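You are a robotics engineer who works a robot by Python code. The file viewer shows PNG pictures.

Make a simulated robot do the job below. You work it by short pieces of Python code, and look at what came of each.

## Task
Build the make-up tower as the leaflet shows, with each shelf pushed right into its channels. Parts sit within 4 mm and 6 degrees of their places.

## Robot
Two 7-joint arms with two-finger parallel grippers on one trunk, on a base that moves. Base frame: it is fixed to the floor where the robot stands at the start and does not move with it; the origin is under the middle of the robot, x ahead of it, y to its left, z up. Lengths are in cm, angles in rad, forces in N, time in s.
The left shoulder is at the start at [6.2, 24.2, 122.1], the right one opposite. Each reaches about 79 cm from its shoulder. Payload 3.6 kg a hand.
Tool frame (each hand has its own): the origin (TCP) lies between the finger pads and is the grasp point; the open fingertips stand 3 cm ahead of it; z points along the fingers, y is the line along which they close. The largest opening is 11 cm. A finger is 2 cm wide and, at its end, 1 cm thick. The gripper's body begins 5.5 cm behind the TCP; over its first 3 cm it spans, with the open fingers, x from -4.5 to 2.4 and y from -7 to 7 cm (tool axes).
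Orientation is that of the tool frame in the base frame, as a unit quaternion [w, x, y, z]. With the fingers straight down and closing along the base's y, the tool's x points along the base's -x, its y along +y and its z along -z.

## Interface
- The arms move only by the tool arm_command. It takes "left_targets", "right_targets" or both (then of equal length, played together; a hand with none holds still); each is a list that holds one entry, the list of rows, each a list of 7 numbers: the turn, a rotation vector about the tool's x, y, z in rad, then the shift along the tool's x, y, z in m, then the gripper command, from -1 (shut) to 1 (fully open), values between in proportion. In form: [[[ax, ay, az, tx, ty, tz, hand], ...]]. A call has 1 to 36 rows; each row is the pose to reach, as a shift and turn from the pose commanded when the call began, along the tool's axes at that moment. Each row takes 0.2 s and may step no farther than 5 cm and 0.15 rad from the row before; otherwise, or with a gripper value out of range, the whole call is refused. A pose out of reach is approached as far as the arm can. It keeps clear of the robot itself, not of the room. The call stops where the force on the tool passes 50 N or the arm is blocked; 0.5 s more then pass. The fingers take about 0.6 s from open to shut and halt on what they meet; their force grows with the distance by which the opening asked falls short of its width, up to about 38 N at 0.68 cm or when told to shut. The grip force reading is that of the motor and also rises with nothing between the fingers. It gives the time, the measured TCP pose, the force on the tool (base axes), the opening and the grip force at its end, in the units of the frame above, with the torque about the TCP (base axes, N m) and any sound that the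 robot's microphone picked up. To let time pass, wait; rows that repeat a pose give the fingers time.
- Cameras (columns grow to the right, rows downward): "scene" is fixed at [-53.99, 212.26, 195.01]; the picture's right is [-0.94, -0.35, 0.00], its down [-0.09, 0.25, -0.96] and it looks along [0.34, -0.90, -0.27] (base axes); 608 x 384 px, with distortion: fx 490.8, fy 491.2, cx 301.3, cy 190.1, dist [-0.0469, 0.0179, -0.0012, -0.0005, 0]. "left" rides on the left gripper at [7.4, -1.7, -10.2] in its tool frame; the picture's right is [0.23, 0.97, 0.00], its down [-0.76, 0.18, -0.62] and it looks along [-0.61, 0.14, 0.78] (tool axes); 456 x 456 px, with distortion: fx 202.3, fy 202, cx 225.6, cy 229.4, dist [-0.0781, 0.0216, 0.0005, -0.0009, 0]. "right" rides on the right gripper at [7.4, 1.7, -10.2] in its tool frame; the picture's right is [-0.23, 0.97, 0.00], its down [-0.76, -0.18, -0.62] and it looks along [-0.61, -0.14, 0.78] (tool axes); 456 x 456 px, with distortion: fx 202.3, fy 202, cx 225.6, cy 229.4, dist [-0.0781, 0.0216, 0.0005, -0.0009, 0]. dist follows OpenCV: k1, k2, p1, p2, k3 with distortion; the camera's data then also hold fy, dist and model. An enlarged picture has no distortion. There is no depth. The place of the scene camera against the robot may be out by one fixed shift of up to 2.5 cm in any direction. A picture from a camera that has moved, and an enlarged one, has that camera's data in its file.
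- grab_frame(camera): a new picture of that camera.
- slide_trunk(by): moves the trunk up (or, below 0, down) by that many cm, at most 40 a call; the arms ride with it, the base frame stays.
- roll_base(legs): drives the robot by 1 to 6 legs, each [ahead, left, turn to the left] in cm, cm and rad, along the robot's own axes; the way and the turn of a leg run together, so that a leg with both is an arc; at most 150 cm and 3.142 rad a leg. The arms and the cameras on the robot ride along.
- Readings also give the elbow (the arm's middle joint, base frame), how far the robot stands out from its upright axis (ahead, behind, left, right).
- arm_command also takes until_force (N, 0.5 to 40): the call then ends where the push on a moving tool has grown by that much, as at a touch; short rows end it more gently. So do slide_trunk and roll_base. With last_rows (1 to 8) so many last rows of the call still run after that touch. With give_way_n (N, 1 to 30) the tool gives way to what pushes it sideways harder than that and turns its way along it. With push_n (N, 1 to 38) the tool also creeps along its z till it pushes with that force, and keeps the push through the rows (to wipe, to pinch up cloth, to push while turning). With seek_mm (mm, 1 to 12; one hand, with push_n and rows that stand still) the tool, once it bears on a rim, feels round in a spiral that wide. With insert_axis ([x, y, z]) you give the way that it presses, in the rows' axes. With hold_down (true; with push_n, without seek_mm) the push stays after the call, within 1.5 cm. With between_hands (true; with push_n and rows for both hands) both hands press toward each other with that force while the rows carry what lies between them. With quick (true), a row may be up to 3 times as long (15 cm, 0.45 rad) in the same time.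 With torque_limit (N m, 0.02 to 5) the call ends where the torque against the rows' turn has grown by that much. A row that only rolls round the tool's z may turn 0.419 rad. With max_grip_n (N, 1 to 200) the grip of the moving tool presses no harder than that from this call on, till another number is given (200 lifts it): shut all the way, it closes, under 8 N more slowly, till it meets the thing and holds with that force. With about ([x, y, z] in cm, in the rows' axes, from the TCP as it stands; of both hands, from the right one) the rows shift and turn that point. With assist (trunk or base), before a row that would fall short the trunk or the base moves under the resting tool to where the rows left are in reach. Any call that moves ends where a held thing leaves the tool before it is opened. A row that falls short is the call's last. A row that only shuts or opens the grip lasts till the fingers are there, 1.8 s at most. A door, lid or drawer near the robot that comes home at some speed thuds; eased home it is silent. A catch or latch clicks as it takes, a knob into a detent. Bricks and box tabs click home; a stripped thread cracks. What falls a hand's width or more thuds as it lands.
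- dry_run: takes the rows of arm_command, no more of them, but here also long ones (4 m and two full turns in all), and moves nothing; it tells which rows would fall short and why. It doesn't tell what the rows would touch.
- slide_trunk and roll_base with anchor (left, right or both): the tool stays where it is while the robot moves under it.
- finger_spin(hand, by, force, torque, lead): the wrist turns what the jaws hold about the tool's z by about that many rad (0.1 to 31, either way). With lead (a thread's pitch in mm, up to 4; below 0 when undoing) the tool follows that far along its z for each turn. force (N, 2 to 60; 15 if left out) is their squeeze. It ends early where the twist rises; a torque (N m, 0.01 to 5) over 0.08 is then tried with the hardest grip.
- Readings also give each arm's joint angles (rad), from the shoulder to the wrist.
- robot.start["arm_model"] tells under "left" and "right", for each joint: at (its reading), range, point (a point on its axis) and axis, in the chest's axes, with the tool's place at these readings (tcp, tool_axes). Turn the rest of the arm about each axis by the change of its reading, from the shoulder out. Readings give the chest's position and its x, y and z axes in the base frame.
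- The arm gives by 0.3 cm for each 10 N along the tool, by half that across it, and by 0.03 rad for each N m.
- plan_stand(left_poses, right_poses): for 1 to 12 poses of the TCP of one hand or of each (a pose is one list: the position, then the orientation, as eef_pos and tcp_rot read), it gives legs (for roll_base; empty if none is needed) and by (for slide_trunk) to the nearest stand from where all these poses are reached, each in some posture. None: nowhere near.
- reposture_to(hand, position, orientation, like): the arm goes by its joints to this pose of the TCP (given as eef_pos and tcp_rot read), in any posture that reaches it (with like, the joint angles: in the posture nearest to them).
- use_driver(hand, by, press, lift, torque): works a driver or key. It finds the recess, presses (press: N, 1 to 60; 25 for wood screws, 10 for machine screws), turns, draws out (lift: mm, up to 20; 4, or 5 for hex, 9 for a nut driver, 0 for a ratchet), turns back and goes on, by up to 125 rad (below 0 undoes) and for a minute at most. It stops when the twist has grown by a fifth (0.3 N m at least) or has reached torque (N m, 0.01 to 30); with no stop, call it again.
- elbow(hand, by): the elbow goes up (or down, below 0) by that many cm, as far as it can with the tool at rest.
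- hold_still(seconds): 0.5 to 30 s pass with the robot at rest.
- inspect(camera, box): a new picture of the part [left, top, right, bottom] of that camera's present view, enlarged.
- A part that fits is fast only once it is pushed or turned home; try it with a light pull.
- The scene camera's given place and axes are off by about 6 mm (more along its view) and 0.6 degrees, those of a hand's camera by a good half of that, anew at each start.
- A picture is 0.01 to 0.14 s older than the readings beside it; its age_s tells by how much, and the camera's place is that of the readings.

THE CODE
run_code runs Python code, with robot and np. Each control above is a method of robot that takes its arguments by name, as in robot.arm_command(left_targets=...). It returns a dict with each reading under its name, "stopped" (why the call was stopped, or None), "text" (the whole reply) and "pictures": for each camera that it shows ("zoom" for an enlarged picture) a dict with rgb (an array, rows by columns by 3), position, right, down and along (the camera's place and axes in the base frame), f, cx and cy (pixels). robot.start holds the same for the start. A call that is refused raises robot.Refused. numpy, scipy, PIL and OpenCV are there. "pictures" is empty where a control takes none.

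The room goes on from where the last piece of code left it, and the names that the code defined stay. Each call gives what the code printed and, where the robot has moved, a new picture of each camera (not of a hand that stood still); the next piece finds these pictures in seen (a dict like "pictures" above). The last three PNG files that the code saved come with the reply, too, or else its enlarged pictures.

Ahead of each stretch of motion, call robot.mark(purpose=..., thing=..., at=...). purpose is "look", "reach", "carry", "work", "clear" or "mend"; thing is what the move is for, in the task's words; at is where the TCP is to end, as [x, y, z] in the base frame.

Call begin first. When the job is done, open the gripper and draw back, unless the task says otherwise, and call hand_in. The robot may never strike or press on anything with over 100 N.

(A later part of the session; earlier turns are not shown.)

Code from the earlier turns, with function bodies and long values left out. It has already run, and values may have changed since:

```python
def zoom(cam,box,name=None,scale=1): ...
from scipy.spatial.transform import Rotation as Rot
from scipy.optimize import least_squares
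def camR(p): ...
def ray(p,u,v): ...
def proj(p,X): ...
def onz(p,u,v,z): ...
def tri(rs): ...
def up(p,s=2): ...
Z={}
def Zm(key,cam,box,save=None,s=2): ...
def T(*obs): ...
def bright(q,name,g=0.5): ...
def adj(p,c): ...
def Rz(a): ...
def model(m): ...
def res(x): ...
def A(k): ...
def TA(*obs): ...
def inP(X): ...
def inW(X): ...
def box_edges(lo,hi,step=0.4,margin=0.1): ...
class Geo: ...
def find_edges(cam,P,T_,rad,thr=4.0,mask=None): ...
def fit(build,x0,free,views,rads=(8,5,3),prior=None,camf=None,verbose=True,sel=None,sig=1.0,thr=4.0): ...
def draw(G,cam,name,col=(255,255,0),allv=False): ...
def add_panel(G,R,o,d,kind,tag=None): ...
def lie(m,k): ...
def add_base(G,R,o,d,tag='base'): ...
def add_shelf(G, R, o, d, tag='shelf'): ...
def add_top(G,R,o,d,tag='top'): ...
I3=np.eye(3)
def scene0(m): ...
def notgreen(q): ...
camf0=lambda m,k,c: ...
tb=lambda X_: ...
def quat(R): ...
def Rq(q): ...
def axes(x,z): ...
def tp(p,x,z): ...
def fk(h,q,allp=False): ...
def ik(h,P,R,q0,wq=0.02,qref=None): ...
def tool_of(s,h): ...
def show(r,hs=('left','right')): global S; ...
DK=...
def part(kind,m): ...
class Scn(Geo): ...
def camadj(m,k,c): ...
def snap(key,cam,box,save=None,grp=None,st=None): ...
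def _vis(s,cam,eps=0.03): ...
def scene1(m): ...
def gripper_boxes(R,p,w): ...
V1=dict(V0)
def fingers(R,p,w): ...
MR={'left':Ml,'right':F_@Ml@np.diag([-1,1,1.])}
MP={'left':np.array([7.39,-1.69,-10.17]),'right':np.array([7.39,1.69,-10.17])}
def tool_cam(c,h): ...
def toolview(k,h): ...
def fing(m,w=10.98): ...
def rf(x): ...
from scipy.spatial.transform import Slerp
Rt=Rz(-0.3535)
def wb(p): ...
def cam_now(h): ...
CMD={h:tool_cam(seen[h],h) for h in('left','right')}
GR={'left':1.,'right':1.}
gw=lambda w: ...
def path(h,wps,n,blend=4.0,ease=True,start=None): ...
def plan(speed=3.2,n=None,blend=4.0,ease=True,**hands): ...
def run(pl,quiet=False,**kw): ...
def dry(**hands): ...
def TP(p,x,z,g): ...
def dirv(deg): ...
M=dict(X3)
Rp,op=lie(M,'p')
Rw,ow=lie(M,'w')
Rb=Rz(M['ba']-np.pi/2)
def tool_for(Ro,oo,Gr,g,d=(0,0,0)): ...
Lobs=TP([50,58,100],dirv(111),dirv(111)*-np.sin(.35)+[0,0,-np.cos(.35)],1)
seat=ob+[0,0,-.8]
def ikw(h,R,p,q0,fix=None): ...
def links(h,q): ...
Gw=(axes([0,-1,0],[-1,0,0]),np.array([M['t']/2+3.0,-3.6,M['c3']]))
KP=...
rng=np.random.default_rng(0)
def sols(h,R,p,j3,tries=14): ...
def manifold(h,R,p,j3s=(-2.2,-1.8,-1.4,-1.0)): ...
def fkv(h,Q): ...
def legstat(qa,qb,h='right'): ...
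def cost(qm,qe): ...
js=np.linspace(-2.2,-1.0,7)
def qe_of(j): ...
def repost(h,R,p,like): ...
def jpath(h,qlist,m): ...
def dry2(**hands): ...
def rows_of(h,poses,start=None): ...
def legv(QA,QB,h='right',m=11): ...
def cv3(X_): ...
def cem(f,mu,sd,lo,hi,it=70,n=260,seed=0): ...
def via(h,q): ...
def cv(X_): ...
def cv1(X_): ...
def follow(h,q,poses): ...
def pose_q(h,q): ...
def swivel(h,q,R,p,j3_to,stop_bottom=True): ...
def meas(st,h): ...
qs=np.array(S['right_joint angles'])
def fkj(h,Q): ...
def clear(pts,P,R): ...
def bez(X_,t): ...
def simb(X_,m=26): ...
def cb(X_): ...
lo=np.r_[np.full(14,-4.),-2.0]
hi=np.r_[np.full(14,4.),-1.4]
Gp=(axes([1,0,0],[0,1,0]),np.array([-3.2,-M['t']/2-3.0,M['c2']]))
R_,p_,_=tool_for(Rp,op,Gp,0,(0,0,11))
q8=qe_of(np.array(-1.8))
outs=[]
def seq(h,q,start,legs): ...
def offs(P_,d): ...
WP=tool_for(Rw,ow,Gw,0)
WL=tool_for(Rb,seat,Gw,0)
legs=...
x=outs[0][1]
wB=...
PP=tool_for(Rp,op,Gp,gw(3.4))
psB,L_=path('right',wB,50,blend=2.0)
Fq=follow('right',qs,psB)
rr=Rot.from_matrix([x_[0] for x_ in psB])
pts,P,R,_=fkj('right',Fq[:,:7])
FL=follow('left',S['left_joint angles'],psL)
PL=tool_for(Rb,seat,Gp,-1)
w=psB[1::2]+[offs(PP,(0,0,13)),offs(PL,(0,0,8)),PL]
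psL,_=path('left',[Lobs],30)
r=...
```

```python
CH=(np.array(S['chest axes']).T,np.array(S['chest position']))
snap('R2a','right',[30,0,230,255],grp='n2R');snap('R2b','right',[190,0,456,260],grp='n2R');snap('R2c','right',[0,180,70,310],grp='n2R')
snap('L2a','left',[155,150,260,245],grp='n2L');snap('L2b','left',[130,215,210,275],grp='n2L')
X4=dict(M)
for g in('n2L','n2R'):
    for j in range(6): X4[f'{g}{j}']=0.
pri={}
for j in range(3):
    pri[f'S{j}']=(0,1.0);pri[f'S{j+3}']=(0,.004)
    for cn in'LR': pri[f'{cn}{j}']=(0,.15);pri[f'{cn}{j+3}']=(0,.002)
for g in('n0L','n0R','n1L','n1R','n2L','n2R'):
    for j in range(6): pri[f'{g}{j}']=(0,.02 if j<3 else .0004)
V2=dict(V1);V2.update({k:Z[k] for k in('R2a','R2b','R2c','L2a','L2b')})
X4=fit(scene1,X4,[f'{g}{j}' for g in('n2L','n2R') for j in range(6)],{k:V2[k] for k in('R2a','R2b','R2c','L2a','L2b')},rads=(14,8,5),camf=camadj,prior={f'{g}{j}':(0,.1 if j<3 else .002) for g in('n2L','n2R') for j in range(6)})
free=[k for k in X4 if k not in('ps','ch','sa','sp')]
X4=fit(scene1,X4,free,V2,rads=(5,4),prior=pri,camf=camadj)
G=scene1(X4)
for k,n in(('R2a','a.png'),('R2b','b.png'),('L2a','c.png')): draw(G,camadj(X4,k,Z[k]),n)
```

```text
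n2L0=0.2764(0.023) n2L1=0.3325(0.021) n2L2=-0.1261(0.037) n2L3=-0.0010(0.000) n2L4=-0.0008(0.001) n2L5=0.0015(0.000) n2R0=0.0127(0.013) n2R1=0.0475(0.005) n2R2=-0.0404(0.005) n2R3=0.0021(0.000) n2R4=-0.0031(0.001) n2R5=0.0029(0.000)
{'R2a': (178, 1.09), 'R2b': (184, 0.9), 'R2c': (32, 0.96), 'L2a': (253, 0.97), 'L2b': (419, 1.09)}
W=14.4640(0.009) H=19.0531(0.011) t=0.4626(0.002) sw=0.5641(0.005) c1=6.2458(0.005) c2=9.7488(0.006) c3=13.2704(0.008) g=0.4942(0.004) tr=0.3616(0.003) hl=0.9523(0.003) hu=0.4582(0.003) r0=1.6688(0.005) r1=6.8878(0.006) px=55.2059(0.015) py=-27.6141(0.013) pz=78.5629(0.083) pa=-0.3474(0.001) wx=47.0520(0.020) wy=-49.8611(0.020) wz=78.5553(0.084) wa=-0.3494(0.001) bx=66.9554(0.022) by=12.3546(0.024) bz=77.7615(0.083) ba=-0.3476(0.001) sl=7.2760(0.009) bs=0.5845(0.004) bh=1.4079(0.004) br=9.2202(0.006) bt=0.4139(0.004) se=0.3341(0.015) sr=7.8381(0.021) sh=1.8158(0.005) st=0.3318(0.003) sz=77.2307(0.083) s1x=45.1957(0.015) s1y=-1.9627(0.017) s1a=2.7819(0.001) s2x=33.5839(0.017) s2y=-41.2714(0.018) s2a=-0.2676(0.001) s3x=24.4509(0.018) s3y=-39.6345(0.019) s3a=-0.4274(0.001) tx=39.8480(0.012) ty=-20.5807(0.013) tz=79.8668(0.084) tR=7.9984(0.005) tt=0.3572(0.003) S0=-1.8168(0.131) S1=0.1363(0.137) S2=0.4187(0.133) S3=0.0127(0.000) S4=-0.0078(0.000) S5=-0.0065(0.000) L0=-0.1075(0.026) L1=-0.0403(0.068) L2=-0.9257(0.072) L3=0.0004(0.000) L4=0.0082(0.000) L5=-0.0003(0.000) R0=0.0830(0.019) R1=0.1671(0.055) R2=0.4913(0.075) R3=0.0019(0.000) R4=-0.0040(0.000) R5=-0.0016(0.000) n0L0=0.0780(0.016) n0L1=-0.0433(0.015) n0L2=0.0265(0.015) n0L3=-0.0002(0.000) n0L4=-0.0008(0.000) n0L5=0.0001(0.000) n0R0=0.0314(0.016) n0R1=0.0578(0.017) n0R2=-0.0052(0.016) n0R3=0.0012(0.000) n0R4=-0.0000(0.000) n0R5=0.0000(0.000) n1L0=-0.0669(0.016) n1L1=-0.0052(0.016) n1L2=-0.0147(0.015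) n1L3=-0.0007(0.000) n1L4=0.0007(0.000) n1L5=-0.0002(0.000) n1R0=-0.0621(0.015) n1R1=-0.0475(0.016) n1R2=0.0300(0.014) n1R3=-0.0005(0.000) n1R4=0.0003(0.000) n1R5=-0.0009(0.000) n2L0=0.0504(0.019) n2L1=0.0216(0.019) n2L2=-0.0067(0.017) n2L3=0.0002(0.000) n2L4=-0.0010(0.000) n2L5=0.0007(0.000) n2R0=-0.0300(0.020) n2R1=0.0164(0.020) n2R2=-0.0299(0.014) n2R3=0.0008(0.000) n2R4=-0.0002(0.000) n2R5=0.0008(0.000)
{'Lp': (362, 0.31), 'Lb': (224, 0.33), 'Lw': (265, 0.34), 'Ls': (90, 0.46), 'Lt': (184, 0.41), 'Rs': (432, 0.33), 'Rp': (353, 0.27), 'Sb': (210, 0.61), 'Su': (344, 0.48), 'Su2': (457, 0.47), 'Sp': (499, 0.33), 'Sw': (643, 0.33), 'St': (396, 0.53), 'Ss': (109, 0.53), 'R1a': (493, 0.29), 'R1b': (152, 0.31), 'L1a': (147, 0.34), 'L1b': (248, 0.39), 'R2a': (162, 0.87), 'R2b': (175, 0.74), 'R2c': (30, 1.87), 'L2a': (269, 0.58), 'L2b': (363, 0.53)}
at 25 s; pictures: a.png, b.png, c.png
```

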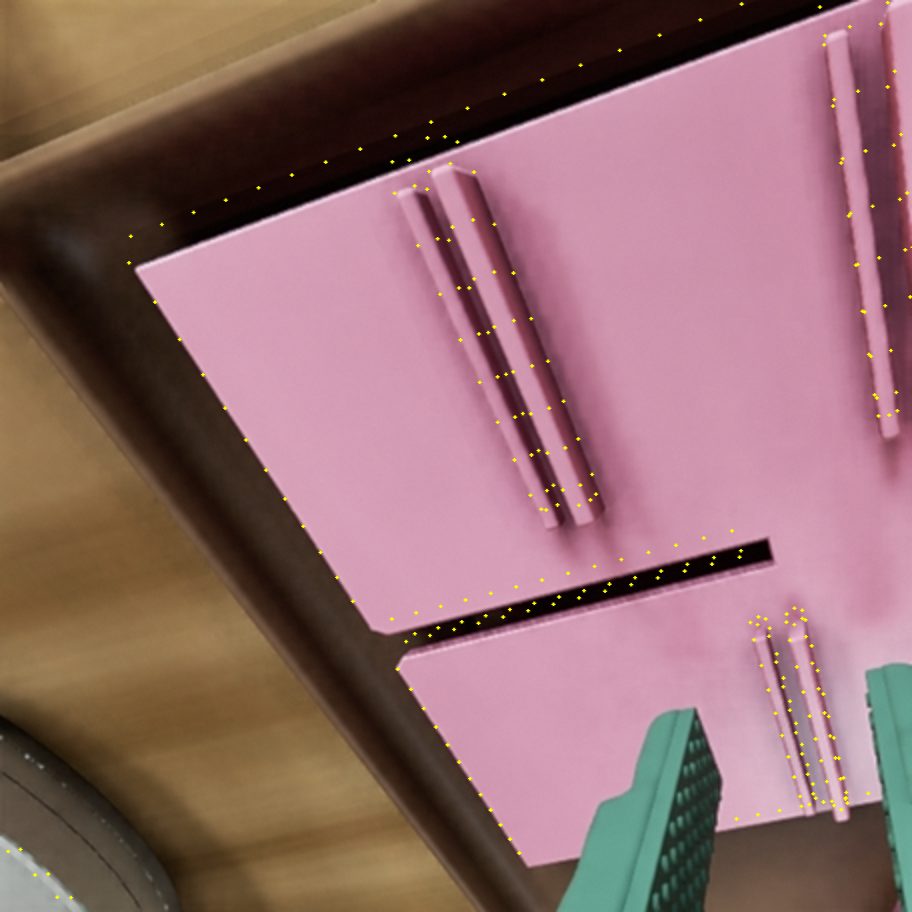

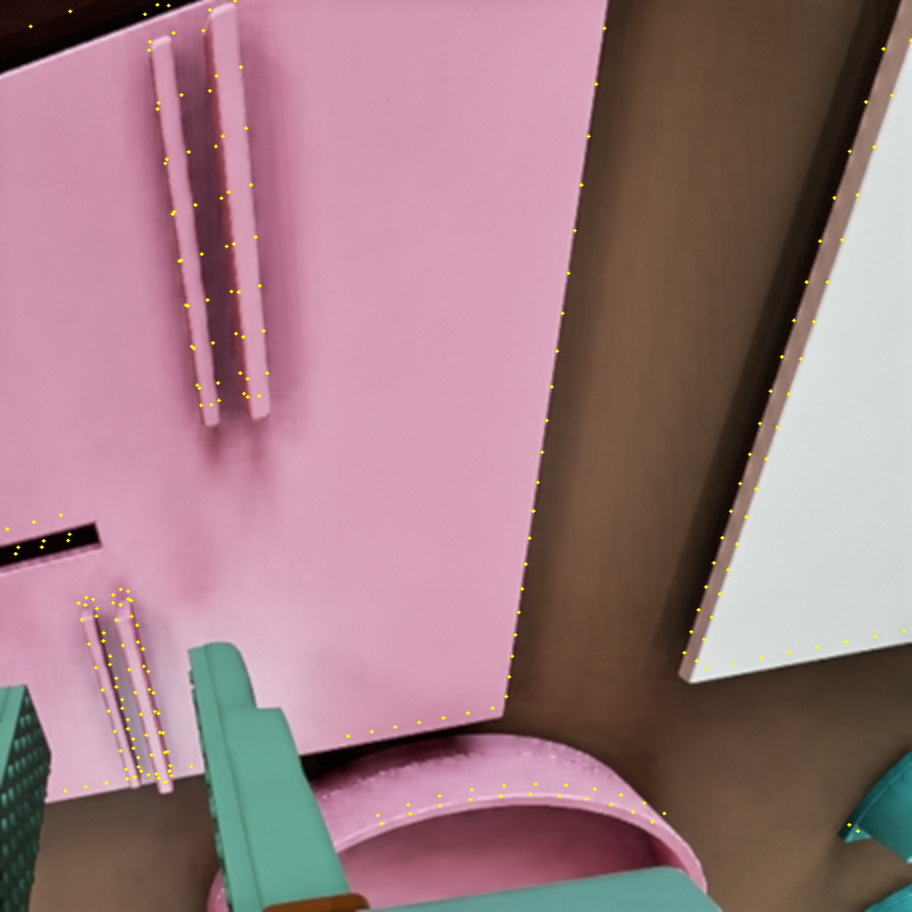

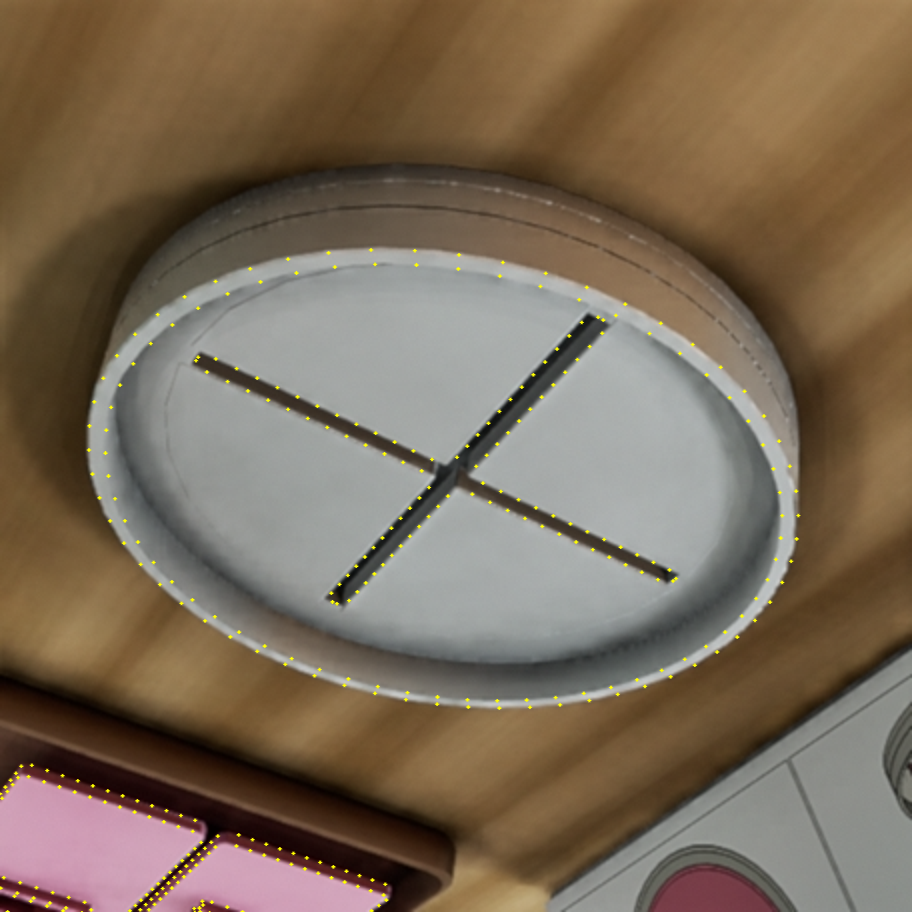

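```python
def init_pts(m,free,corr,prior=None):
    def rf(x):
        mm=dict(m);mm.update(zip(free,x));r=[]
        for k,fX,uv in corr: r+=list(proj(camadj(mm,k,Z[k]),fX(mm))[0]-uv)
        return np.r_[r,[(mm[n]-m[n])/(prior or {}).get(n,1.) for n in free]]
    s=least_squares(rf,[m[n] for n in free]);mm=dict(m);mm.update(zip(free,s.x));print('init',s.x.round(3),np.abs(s.fun).max().round(1));return mm
def pk(x,y,z): return lambda m:(lambda R,o:R@[x*m['W']/2,y*m['t']/2,z*m['H']]+o)(*lie(m,'p'))
def wk(x,y,z): return lambda m:(lambda R,o:R@[x*m['t']/2,y*m['W']/2,z*m['H']]+o)(*lie(m,'w'))
fr=[f'n2R{j}' for j in range(6)]
X5=init_pts(X4,fr,[('R2a',pk(1,-1,1),(134,269)),('R2a',pk(-1,-1,1),(528,866)),('R2b',pk(-1,-1,0),(503,716)),('R2b',wk(1,-1,1),(692,684))],{n:.3 if i<3 else .002 for i,n in enumerate(fr)})
X5=fit(scene1,X5,fr,{k:V2[k] for k in('R2a','R2b','R2c')},rads=(8,5),camf=camadj)
X5=fit(scene1,X5,free,V2,rads=(5,4),prior=pri,camf=camadj)
G=scene1(X5)
for k,n in(('R2a','a.png'),('R2b','b.png')): draw(G,camadj(X5,k,Z[k]),n)
```

```text
init [ 0.271 -0.146 -0.035  0.004 -0.002  0.   ] 1.5
n2R0=0.2684(0.010) n2R1=-0.1084(0.004) n2R2=-0.0211(0.004) n2R3=0.0009(0.000) n2R4=-0.0024(0.001) n2R5=0.0022(0.000)
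{'R2a': (253, 0.71), 'R2b': (238, 0.61), 'R2c': (53, 1.09)}
W=14.4649(0.009) H=19.0686(0.010) t=0.4646(0.002) sw=0.5682(0.004) c1=6.2526(0.005) c2=9.7592(0.006) c3=13.2824(0.008) g=0.4937(0.004) tr=0.3628(0.003) hl=0.9552(0.003) hu=0.4603(0.003) r0=1.6721(0.004) r1=6.8984(0.005) px=55.0552(0.015) py=-27.5977(0.013) pz=78.4386(0.083) pa=-0.3491(0.000) wx=46.8640(0.019) wy=-49.8488(0.019) wz=78.4346(0.083) wa=-0.3508(0.001) bx=66.8686(0.022) by=12.3857(0.023) bz=77.6399(0.083) ba=-0.3495(0.001) sl=7.2793(0.008) bs=0.5993(0.004) bh=1.4046(0.003) br=9.2255(0.006) bt=0.4169(0.004) se=0.3359(0.016) sr=7.8446(0.021) sh=1.8160(0.005) st=0.3317(0.003) sz=77.1113(0.083) s1x=45.0765(0.014) s1y=-1.9097(0.017) s1a=2.7803(0.001) s2x=33.4011(0.017) s2y=-41.2326(0.018) s2a=-0.2686(0.001) s3x=24.2650(0.018) s3y=-39.5839(0.019) s3a=-0.4287(0.001) tx=39.6971(0.012) ty=-20.5344(0.013) tz=79.7485(0.083) tR=8.0034(0.005) tt=0.3554(0.003) S0=-1.6411(0.124) S1=0.4946(0.134) S2=0.3824(0.132) S3=0.0126(0.000) S4=-0.0076(0.000) S5=-0.0080(0.000) L0=-0.0185(0.026) L1=-0.1601(0.067) L2=-0.8988(0.072) L3=0.0006(0.000) L4=0.0066(0.000) L5=0.0006(0.000) R0=0.0779(0.018) R1=-0.0485(0.054) R2=0.4440(0.075) R3=0.0023(0.000) R4=-0.0047(0.000) R5=-0.0009(0.000) n0L0=0.0613(0.016) n0L1=-0.0308(0.015) n0L2=0.0332(0.015) n0L3=0.0003(0.000) n0L4=-0.0006(0.000) n0L5=0.0002(0.000) n0R0=0.0283(0.016) n0R1=0.0581(0.017) n0R2=0.0023(0.016) n0R3=0.0014(0.000) n0R4=-0.0001(0.000) n0R5=-0.0003(0.000) n1L0=-0.0626(0.016) n1L1=-0.0004(0.016) n1L2=-0.0276(0.015) n1L3=-0.0004(0.000) n1L4=0.0007(0.000) n1L5=-0.0001(0.000) n1R0=-0.0458(0.015) n1R1=-0.0494(0.016) n1R2=0.0329(0.014) n1R3=-0.0004(0.000) n1R4=0.0001(0.000) n1R5=-0.0012(0.000) n2L0=0.0341(0.019) n2L1=0.0125(0.019) n2L2=0.0013(0.016) n2L3=0.0001(0.000) n2L4=-0.0003(0.000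) n2L5=0.0002(0.000) n2R0=-0.0146(0.020) n2R1=0.0098(0.020) n2R2=-0.0420(0.014) n2R3=0.0010(0.000) n2R4=-0.0006(0.000) n2R5=0.0013(0.000)
{'Lp': (361, 0.33), 'Lb': (224, 0.22), 'Lw': (265, 0.36), 'Ls': (90, 0.42), 'Lt': (184, 0.44), 'Rs': (432, 0.33), 'Rp': (355, 0.26), 'Sb': (210, 0.56), 'Su': (344, 0.44), 'Su2': (456, 0.47), 'Sp': (499, 0.34), 'Sw': (641, 0.34), 'St': (396, 0.52), 'Ss': (109, 0.49), 'R1a': (509, 0.28), 'R1b': (166, 0.25), 'L1a': (168, 0.43), 'L1b': (248, 0.41), 'R2a': (252, 0.65), 'R2b': (237, 0.58), 'R2c': (52, 1.01), 'L2a': (323, 0.5), 'L2b': (413, 0.52)}
at 25 s; pictures: a.png, b.png
```

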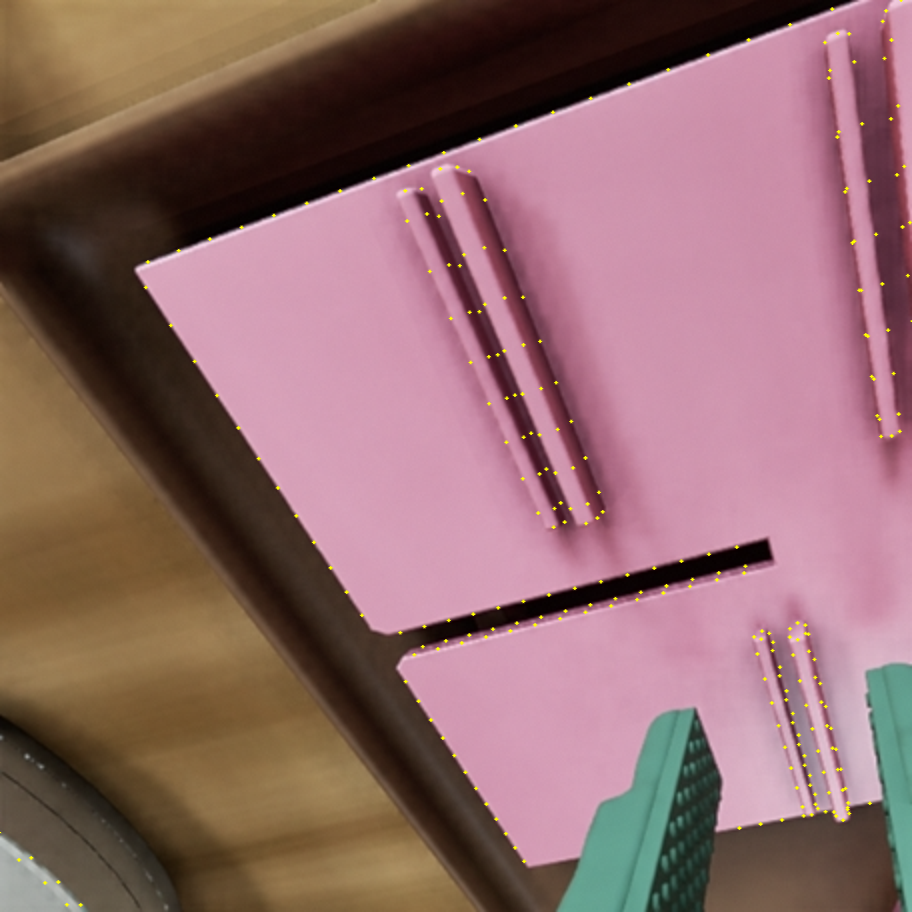

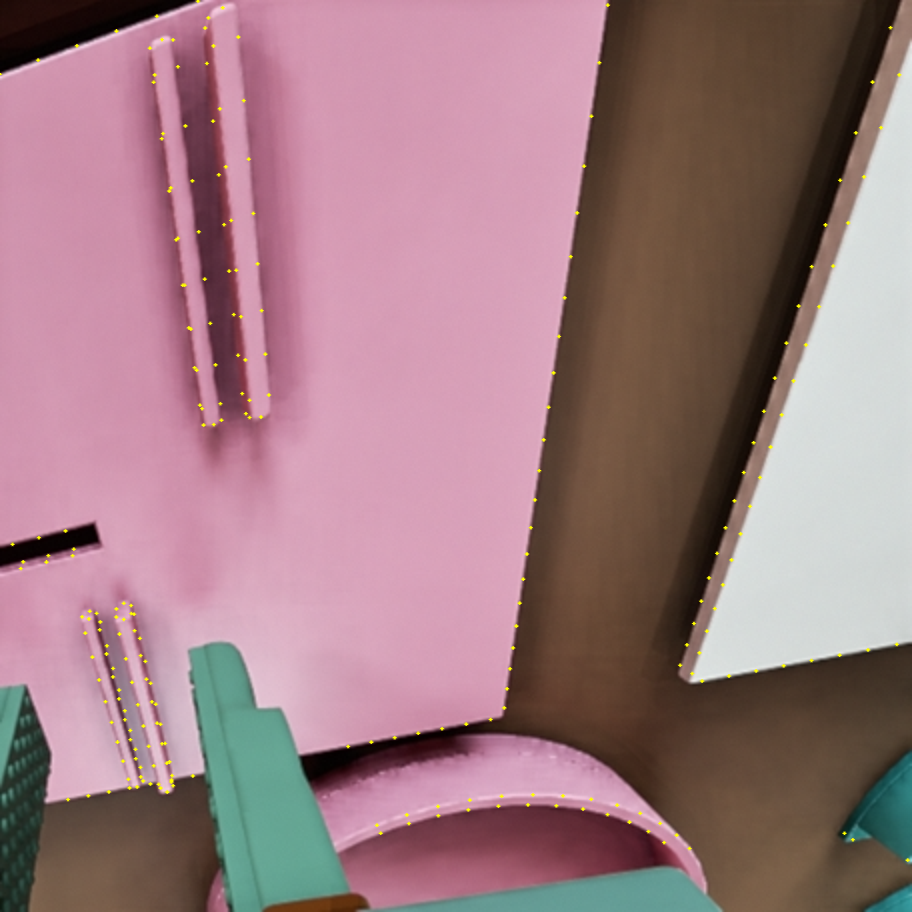

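```python
M=dict(X5);Rt=Rz(-0.3495)
Rp,op=lie(M,'p');Rw,ow=lie(M,'w');ob=np.array([M['bx'],M['by'],M['bz']]);Rb=Rz(M['ba']-np.pi/2);seat=ob+[0,0,-.8]
Gp=(axes([1,0,0],[0,1,0]),np.array([-3.1,-M['t']/2-3.0,M['c2']]))
def truetool(c,k,h):
    """tool pose implied by the calibrated camera of view k"""
    cc=camadj(M,k,c);q=dict(c);q['position']=MP[h];q['right'],q['down'],q['along']=MR[h].T;q['grp']=None
    ct=camadj(M,k,q);R=Rot.from_matrix(camR(cc)@camR(ct).T).as_matrix();return R,cc['position']-R@ct['position']
Rn,pn=truetool(Z['R2a'],'R2a','right')
print('tool in panel frame',Rp.T@(pn-op),Rot.from_matrix(Rp.T@Rn@Gp[0].T).as_rotvec(),'cmd',Rp.T@(CMD['right'][1]-op))
# fingertips as seen
for k,uv,y in(('R2a',(694,709),-1.7-.07),('R2a',(722,782),-1.7-.07),('R2b',(189,650),1.7+.07),('R1f',(257,174),5.56),('R1g',(625,109),-5.56),('R1f',(255,408),5.56),('R1g',(732,300),-5.56)):
    c=camadj(M,'R',toolview(k,'right'));o,d=ray(c,*uv);print(k,o+d*(2.9-o[2])/d[2],y)
```

```text
tool in panel frame [-2.906 -5.557  9.658] [-0.002  0.006  0.001] cmd [-2.889 -5.552  9.783]
R2a [ 0.832 -2.035  2.9  ] -1.77
R2a [-1.116 -2.012  2.9  ] -1.77
R2b [0.853 1.667 2.9  ] 1.77
R1f [0.874 5.537 2.9  ] 5.56
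R1g [ 0.868 -5.861  2.9  ] -5.56
R1f [-1.166  5.541  2.9  ] 5.56
R1g [-1.095 -5.863  2.9  ] -5.56
at 25 s; pictures: none, as the robot has not moved
```

```python
def line(h,steps,g=None,R=None):
    R0,p0=CMD[h];return [(R if R is not None else R0,p0+wb(d),GR[h] if g is None else g) for d in steps]
robot.mark(purpose='reach',thing='pink panel',at=[float(x) for x in CMD['right'][1]+[0,0,-2.45]])
zs=[.45,.95,1.45,1.85,2.05]+list(np.arange(2.15,2.96,.1))
c0=CMD['right']
r=run({'right':line('right',[(0,-.02,-z) for z in zs])},until_force=1.5)
print(tb(CMD['right'][1]-c0[1]))
```

```text
t 27.5 stopped: stopped in row 12 (right hand): the force on the tool changed by as much as was asked; the commanded pose now lies on the row's line, as far along as the tool got
right uvz [58.249  2.87  81.17 ] F [ 0.923 -0.196  0.7  ] T [ 0.017 -0.047  0.01 ] w 3.4 g 0.1 q [1.627, 1.119, -1.658, 1.805, 1.915, -1.611, -1.7] elb [ 39. -18. 107.]
  > right joints allow a turn about the tool's z of: [4.712, -1.222]
  > stopped in row 12 (right hand): the force on the tool changed by as much as was asked; the commanded pose now lies on the row's line, as far along as the tool got
[-0.041 -0.166 -2.581]
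at 28 s; pictures: scene, right
```

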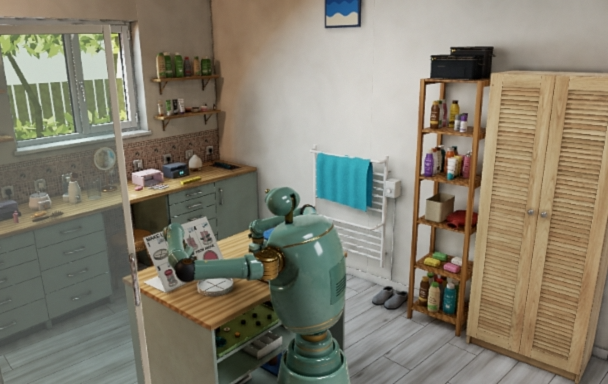

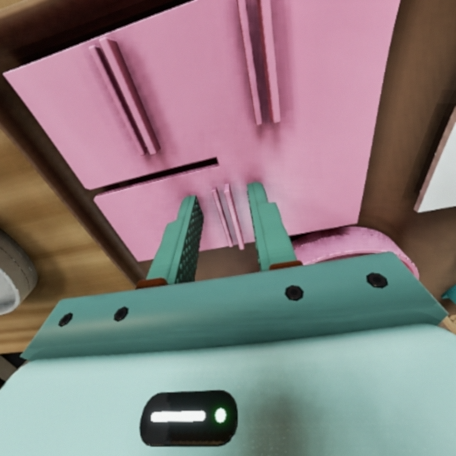

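```python
def on_path(start,ps,pm):
    pts=[start]+[x[:2] for x in ps];best=None
    for (Ra,a),(Rb_,b) in zip(pts[:-1],pts[1:]):
        d=b-a;s_=float(np.clip((pm-a)@d/(d@d+1e-12),0,1));q=a+s_*d;e=np.linalg.norm(q-pm)
        if best is None or e<best[0]: best=(e,Slerp([0,1],Rot.from_matrix([Ra,Rb_]))(s_).as_matrix(),q)
    return best[1],best[2]
def run(pl,**kw):
    st={h:CMD[h] for h in pl}
    r=robot.arm_command(**{h+'_targets':[[[float(x) for x in row] for row in rows_of(h,ps)]] for h,ps in pl.items()},**kw)
    free_=any(k in kw for k in('push_n','give_way_n','seek_mm','assist'))
    for h,ps in pl.items():
        GR[h]=ps[-1][2];Rm,pm=meas(r,h);pm=(pm+np.array(r[h+'_eef_pos']))/2
        if free_: CMD[h]=(Rm,pm)
        elif r['stopped']: CMD[h]=on_path(st[h],ps,pm)
        else: CMD[h]=(ps[-1][0],ps[-1][1])
        print(h,'cmd',tb(CMD[h][1]),'meas-cmd',tb(pm-CMD[h][1]),tb(Rot.from_matrix(Rm@CMD[h][0].T).as_rotvec()))
    show(r,tuple(pl));return r
CMD['right']=(c0[0],c0[1]+[0,0,-2.56])
snap('R3a','right',[0,0,230,270]);snap('R3b','right',[180,0,456,270])
robot.mark(purpose='reach',thing='pink panel',at=[float(x) for x in CMD['right'][1]])
r=run({'right':line('right',[(0,0,0)]*2,g=-1)})
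snap('R4a','right',[0,0,230,270]);snap('R4b','right',[180,0,456,270]);snap('R4c','right',[190,160,280,260],'a.png');
```

```text
right cmd [58.283  2.705 81.198] meas-cmd [ 0.023 -0.007  0.056] [-0.001 -0.001 -0.003]
t 28.2 stopped: None
right uvz [58.227  2.755 81.3  ] F [-0.607  0.205  1.9  ] T [-0.041  0.113 -0.06 ] w 1.18 g 37.4 q [1.628, 1.117, -1.658, 1.803, 1.918, -1.613, -1.7] elb [ 39. -19. 107.]
  > right joints allow a turn about the tool's z of: [4.712, -1.222]
at 28 s; pictures: scene, right, a.png
```

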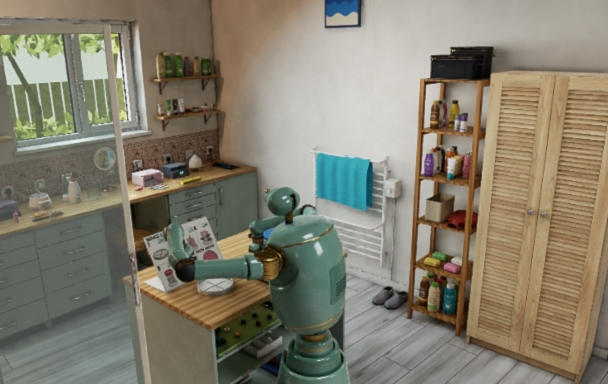

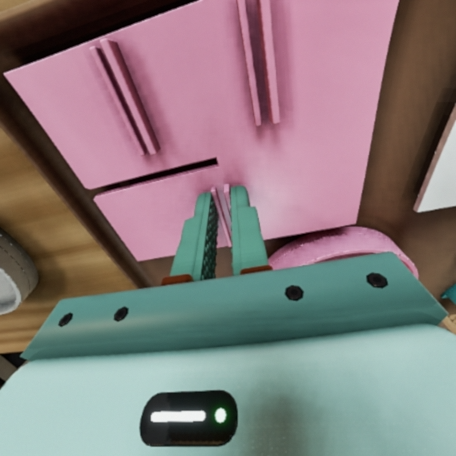

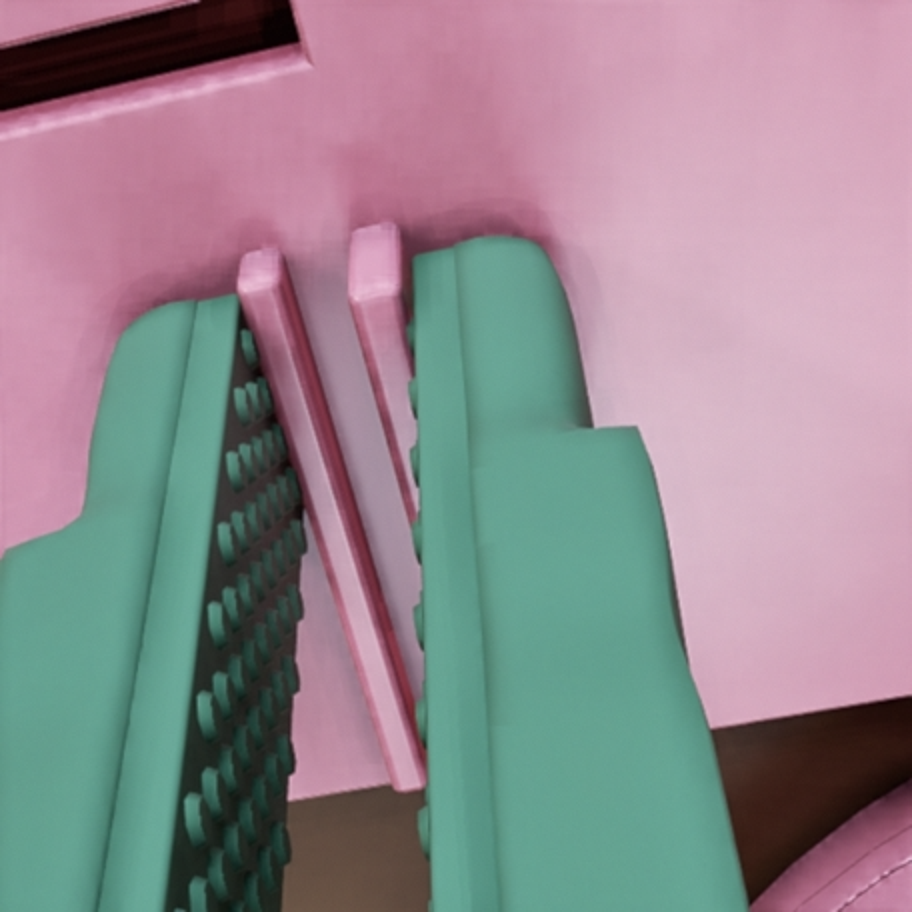

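```python
pri2=dict(pri);pri2.update(pz=(78.2,.02),R0=(.214,.01),R1=(-.24,.03),R2=(.635,.04),L0=(-.07,.02),L1=(-.36,.04),L2=(-.52,.06))
X6=dict(M)
for k in('pz','wz','bz','sz','tz','S2'): X6[k]-=.25
for c in'LR': X6[c+'1']-=.25*.623;X6[c+'2']+=.25*.782
fr2=[k for k in free if k not in sum([list(v) for v in DK.values()],[])]
X6=fit(scene1,X6,fr2,V2,rads=(5,),prior=pri2,camf=camadj)
M=dict(X6);Rp,op=lie(M,'p');Rw,ow=lie(M,'w');ob=np.array([M['bx'],M['by'],M['bz']]);Rb=Rz(M['ba']-np.pi/2);seat=ob+[0,0,-.8]
def tview(k,h,w=None):
    """view k with its calibrated camera given in the tool frame of h"""
    q=camadj(M,'R' if h=='right' else 'L',toolview(k,h));q['occ']=gripper_boxes(I3,np.zeros(3),S[h+'_gripper_width'] if w is None else w);return q
P6=['x','y','z','a','b','c']
def dpose(m,pre,R0,o0,c=None):
    c=np.zeros(3) if c is None else np.array(c,float);dR=Rot.from_rotvec([m[pre+k] for k in'abc']).as_matrix();R=dR@R0
    return R,o0+R0@c+np.array([m[pre+k] for k in'xyz'])-R@c
def fitparts(parts,views,rads=(12,6,4),sel=None,fixed=(),verbose=True,prior=None,thr=4.0,links_=None):
    """parts: name->(kind,R,o); returns name->(R,o)"""
    cen={'pink':[0,0,9.5],'white':[0,0,9.5],'shelf':[3,3,0]}
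    m0={n+k:0. for n in parts for k in P6}
    def build(m):
        G=Scn()
        for n,(kind,R,o) in parts.items(): G.add(kind,M,*dpose(m,n,R,o,cen.get(kind)),pre=n+':')
        return G
    fr=[n+k for n in parts for k in P6 if n not in fixed and n+k not in fixed]
    m=fit(build,m0,fr,views,rads=rads,sel=sel,verbose=verbose,prior=prior,thr=thr)
    global GG;GG=build(m)
    return {n:dpose(m,n,R,o,cen.get(kind)) for n,(kind,R,o) in parts.items()}
inv=lambda T_:(T_[0].T,-T_[0].T@T_[1]);mul=lambda A_,B_:(A_[0]@B_[0],A_[0]@B_[1]+A_[1])
H0=inv((Gp[0],np.array([-2.9,-M['t']/2-3.0,M['c2']])))
for a,b,w_ in(('R3a','R3b',3.4),('R4a','R4b',1.18)):
    vs={k:tview(k,'right',w_) for k in(a,b)}
    Hp=fitparts({'p':('pink',*H0)},vs,rads=(14,7,4))['p'];print('tool in panel',inv(Hp)[1])
draw(GG,vs['R4a'],'a.png');draw(GG,vs['R4b'],'b.png');
```

```text
px=55.0343(0.012) py=-27.6162(0.012) pz=78.1898(0.016) pa=-0.3498(0.000) wx=46.8270(0.017) wy=-49.8561(0.011) wz=78.1862(0.017) wa=-0.3516(0.000) bx=66.8720(0.014) by=12.3580(0.014) bz=77.3958(0.017) ba=-0.3501(0.001) sz=76.8640(0.017) s1x=45.0740(0.012) s1y=-1.9208(0.011) s1a=2.7797(0.001) s2x=33.3717(0.015) s2y=-41.2238(0.013) s2a=-0.2695(0.001) s3x=24.2369(0.014) s3y=-39.5639(0.013) s3a=-0.4294(0.001) tx=39.6825(0.011) ty=-20.5360(0.011) tz=79.5010(0.017) S0=-1.4968(0.095) S1=0.5186(0.044) S2=0.1196(0.047) S3=0.0126(0.000) S4=-0.0077(0.000) S5=-0.0087(0.000) L0=-0.0308(0.014) L1=-0.3434(0.019) L2=-0.7095(0.020) L3=0.0003(0.000) L4=0.0063(0.000) L5=0.0010(0.000) R0=0.1704(0.008) R1=-0.2252(0.017) R2=0.6231(0.017) R3=0.0023(0.000) R4=-0.0057(0.000) R5=-0.0003(0.000) n0L0=0.0690(0.015) n0L1=-0.0178(0.014) n0L2=0.0346(0.014) n0L3=0.0002(0.000) n0L4=-0.0006(0.000) n0L5=0.0002(0.000) n0R0=-0.0082(0.015) n0R1=0.0080(0.014) n0R2=0.0147(0.015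) n0R3=0.0014(0.000) n0R4=-0.0001(0.000) n0R5=-0.0003(0.000) n1L0=-0.0449(0.015) n1L1=-0.0019(0.015) n1L2=-0.0236(0.014) n1L3=-0.0004(0.000) n1L4=0.0005(0.000) n1L5=-0.0001(0.000) n1R0=-0.0691(0.014) n1R1=-0.1056(0.014) n1R2=0.0343(0.013) n1R3=-0.0005(0.000) n1R4=0.0001(0.000) n1R5=-0.0013(0.000) n2L0=0.0595(0.018) n2L1=0.0440(0.016) n2L2=-0.0070(0.016) n2L3=0.0002(0.000) n2L4=-0.0004(0.000) n2L5=0.0001(0.000) n2R0=-0.0055(0.018) n2R1=0.0731(0.015) n2R2=-0.0427(0.013) n2R3=0.0009(0.000) n2R4=-0.0006(0.000) n2R5=0.0015(0.000)
{'Lp': (360, 0.32), 'Lb': (224, 0.23), 'Lw': (264, 0.34), 'Ls': (90, 0.44), 'Lt': (184, 0.43), 'Rs': (435, 0.32), 'Rp': (363, 0.28), 'Sb': (211, 0.57), 'Su': (344, 0.45), 'Su2': (457, 0.46), 'Sp': (498, 0.34), 'Sw': (643, 0.33), 'St': (395, 0.51), 'Ss': (107, 0.5), 'R1a': (524, 0.31), 'R1b': (166, 0.25), 'L1a': (170, 0.43), 'L1b': (250, 0.42), 'R2a': (252, 0.64), 'R2b': (241, 0.61), 'R2c': (53, 1.07), 'L2a': (323, 0.51), 'L2b': (453, 0.59)}
px=0.0062(0.002) py=-0.0135(0.002) pz=0.0217(0.003) pa=0.0023(0.001) pb=-0.0017(0.001) pc=-0.0054(0.000)
{'R3a': (232, 0.59), 'R3b': (158, 0.71)}
tool in panel [-2.91  -3.249  9.769]
px=-0.0320(0.002) py=-0.0553(0.002) pz=0.0718(0.003) pa=0.0021(0.001) pb=-0.0013(0.001) pc=-0.0006(0.000)
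{'R4a': (191, 0.49), 'R4b': (114, 0.42)}
tool in panel [-2.872 -3.3    9.713]
at 28 s; pictures: a.png, b.png
```

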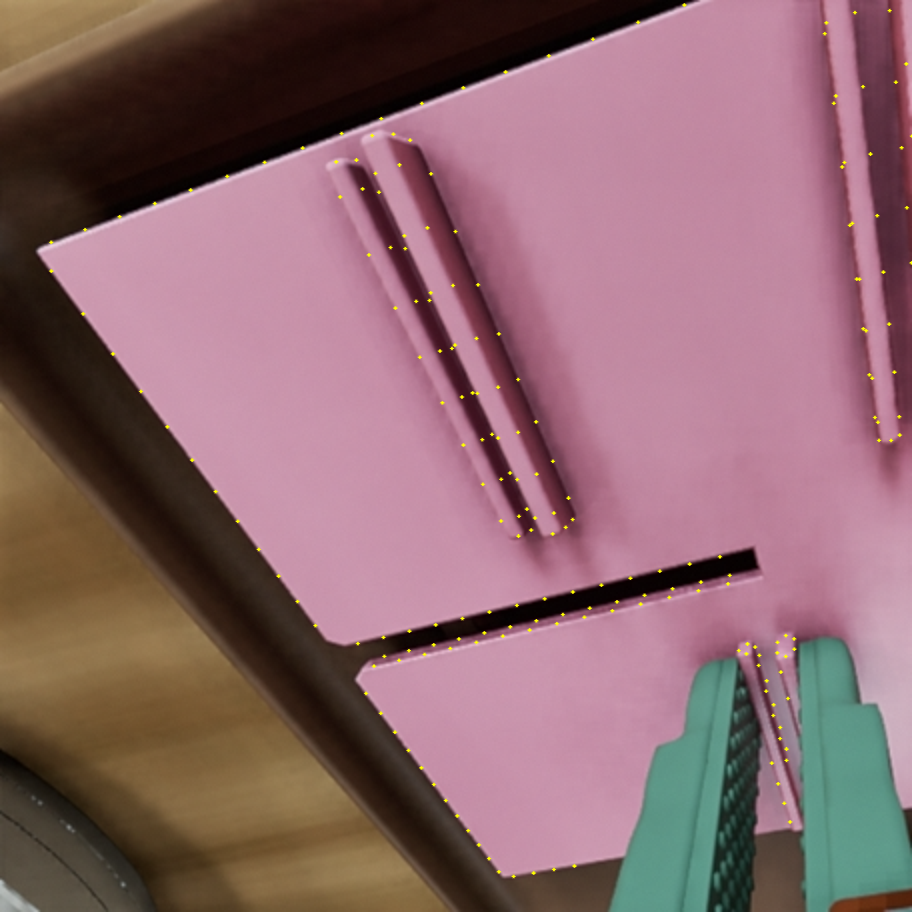

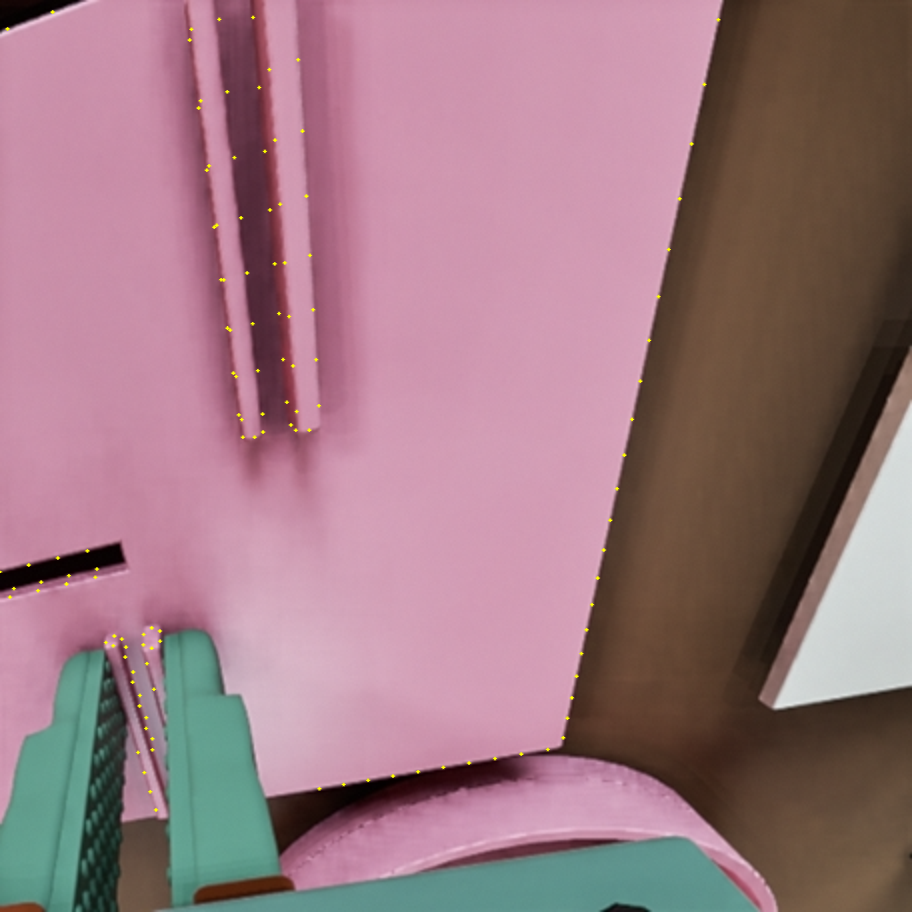

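```python
def held_pts(kind):
    if kind in('pink','white'):
        P=np.array([[x,y,z] for x in np.linspace(-7.25,7.25,5) for y in(-.3,.3) for z in np.linspace(0,19.1,5)]);return P if kind=='pink' else P[:,[1,0,2]]
    if kind=='shelf': return np.array([[0,0,-.33],[7.5,0,-.33],[0,7.5,-.33],[5.3,5.3,-.33],[5.3,5.3,1.8]])
    return np.array([[8*np.cos(a),8*np.sin(a),z] for a in np.linspace(0,6.28,13) for z in(0,-3)])
def check(h,ps,H=None,kind=None,every=2):
    Fq=follow(h,S[h+'_joint angles'],ps);pts,P,R,_=fkj(h,Fq[:,:7])
    for i in list(range(0,len(ps)-1,every))+[len(ps)-1]:
        s_=f'{i:2d} tcp {P[i].round(1)} q {Fq[i,:7].round(2)} e {Fq[i,7]:.3f} elb {pts[i,3].round(0)} wr {pts[i,5].round(0)}'
        if H is not None:
            T_=mul(ps[i][:2],H);W_=(held_pts(kind)@T_[0].T+T_[1])@Rt;s_+=f' obj {W_.min(0).round(1)} {W_.max(0).round(1)}'
        print(s_)
    return Fq
def tool_at(T_,H,g,d=(0,0,0)): R,p=mul(T_,inv(H));return (R,p+wb(d),g)
cur=lambda h:(*CMD[h],GR[h])
PL=tool_at((Rb,seat),Hp,-1)
def mid(A_,B_,s_,p): return (Slerp([0,1],Rot.from_matrix([A_[0],B_[0]]))(s_).as_matrix(),wb(p),B_[2])
c_=cur('right')
wp=[offs(c_,(0,0,5)),mid(c_,PL,.35,[56,10,92.5]),mid(c_,PL,.8,[55,28,95]),offs(PL,(0,0,6.5)),offs(PL,(0,0,3.0))]
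pl=plan(right=wp,speed=2.7,blend=3);Fq=check('right',pl['right'],Hp,'pink');dry2(right=pl['right'][1::2]+[PL]);
```

```text
0 tcp [58.3  2.7 81.8] q [ 1.64  1.12 -1.66  1.8   1.93 -1.63 -1.7 ] e 0.000 elb [ 40. -18. 107.] wr [ 58.   3. 101.] obj [53.9 -7.  78.2] [68.4 12.1 78.8]
 2 tcp [58.3  2.8 84.6] q [ 1.7   1.13 -1.64  1.83  2.   -1.69 -1.66] e 0.000 elb [ 39. -19. 108.] wr [ 58.   3. 104.] obj [53.8 -7.  80.9] [68.5 12.2 81.7]
 4 tcp [57.9  3.8 87.1] q [ 1.73  1.18 -1.62  1.91  1.99 -1.66 -1.58] e 0.000 elb [ 38. -20. 109.] wr [ 57.   3. 106.] obj [53.1 -6.4 82.6] [68.9 13.7 85.4]
 6 tcp [57.4  5.5 88.6] q [ 1.73  1.23 -1.59  2.02  1.89 -1.54 -1.46] e 0.000 elb [ 37. -21. 109.] wr [ 54.   3. 107.] obj [52.2 -5.3 82.8] [69.3 15.9 88.7]
 8 tcp [56.9  7.1 90. ] q [ 1.73  1.27 -1.56  2.13  1.76 -1.43 -1.32] e 0.000 elb [ 36. -21. 109.] wr [ 52.   3. 108.] obj [51.5 -4.2 83. ] [69.4 17.9 92. ]
10 tcp [56.4  8.8 91.4] q [ 1.72  1.29 -1.54  2.23  1.6  -1.34 -1.14] e 0.000 elb [ 36. -22. 109.] wr [ 49.   4. 108.] obj [51.1 -2.9 83.3] [69.2 19.7 95.2]
12 tcp [56.  10.9 92.6] q [ 1.7   1.28 -1.54  2.33  1.4  -1.29 -0.9 ] e 0.000 elb [ 36. -22. 109.] wr [ 46.   5. 108.] obj [50.9 -1.1 83.4] [68.9 21.8 98. ]
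14 tcp [55.8 14.  93.1] q [ 1.66  1.21 -1.54  2.39  1.17 -1.33 -0.59] e 0.000 elb [ 38. -20. 108.] wr [ 44.   8. 107.] obj [51.2  1.8 83.1] [68.4 24.6 99.9]
16 tcp [55.6 17.2 93.5] q [ 1.6   1.09 -1.54  2.43  0.97 -1.46 -0.27] e 0.000 elb [ 40. -18. 107.] wr [ 42.  11. 105.] obj [51.7  5.  83. ] [ 67.6  27.4 101.5]
18 tcp [55.4 20.3 93.9] q [ 1.54  0.95 -1.55  2.44  0.83 -1.67  0.02] e 0.000 elb [ 43. -14. 105.] wr [ 40.  14. 104.] obj [52.4  8.2 83. ] [ 66.6  29.9 102.9]
20 tcp [55.3 23.5 94.4] q [ 1.47  0.78 -1.54  2.4   0.74 -1.9   0.26] e 0.000 elb [ 44. -10. 102.] wr [ 39.  18. 102.] obj [53.3 11.6 83.3] [ 65.2  32.3 104.1]
22 tcp [55.1 26.7 94.8] q [ 1.39  0.62 -1.53  2.33  0.66 -2.13  0.45] e 0.000 elb [45. -5. 99.] wr [ 38.  22. 101.] obj [54.2 15.1 83.7] [ 63.7  34.5 104.9]
24 tcp [55.1 30.2 94.5] q [ 1.31  0.44 -1.52  2.19  0.54 -2.28  0.59] e 0.000 elb [45. -0. 96.] wr [37. 27. 98.] obj [55.5 19.  83.7] [ 62.1  36.9 104.6]
26 tcp [55.2 33.9 93.6] q [ 1.24  0.27 -1.53  1.99  0.41 -2.36  0.71] e 0.000 elb [44.  5. 94.] wr [36. 32. 95.] obj [56.9 23.2 83.3] [ 60.5  39.4 103.5]
28 tcp [55.3 36.8 92.1] q [ 1.2   0.14 -1.55  1.8   0.3  -2.38  0.82] e 0.000 elb [43.  8. 92.] wr [36. 37. 92.] obj [58.1 26.6 82.3] [ 59.2  41.4 101.6]
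30 tcp [55.3 37.4 89.9] q [ 1.18  0.12 -1.59  1.71  0.25 -2.36  0.88] e 0.000 elb [42.  9. 92.] wr [36. 37. 90.] obj [58.3 27.3 80.2] [58.9 41.8 99.3]
31 tcp [55.3 37.4 89.3] q [ 1.17  0.11 -1.6   1.7   0.24 -2.35  0.89] e 0.000 elb [42.  9. 91.] wr [36. 37. 89.] obj [58.3 27.3 79.6] [58.9 41.8 98.7]
every row is in reach
at 28 s; pictures: scene
```

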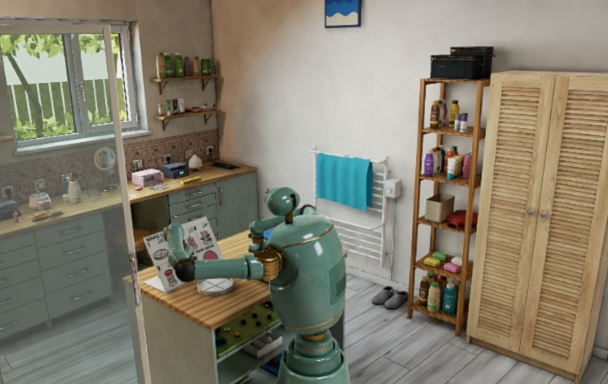

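```python
robot.mark(purpose='carry',thing='pink panel',at=[float(x) for x in PL[1]])
r=run(pl)
```

```text
right cmd [55.299 37.384 89.308] meas-cmd [-0.031  0.115 -0.132] [ 0.003 -0.003  0.001]
t 34.9 stopped: None
right uvz [55.315 37.552 89.26 ] F [-0.018  0.632 -2.   ] T [ 0.043  0.058 -0.02 ] w 1.18 g 38.3 q [1.157, 0.112, -1.588, 1.705, 0.222, -2.346, 0.878] elb [42.  9. 91.]
  > right joints allow a turn about the tool's z of: [2.967, -4.887]
at 35 s; pictures: scene, right
```

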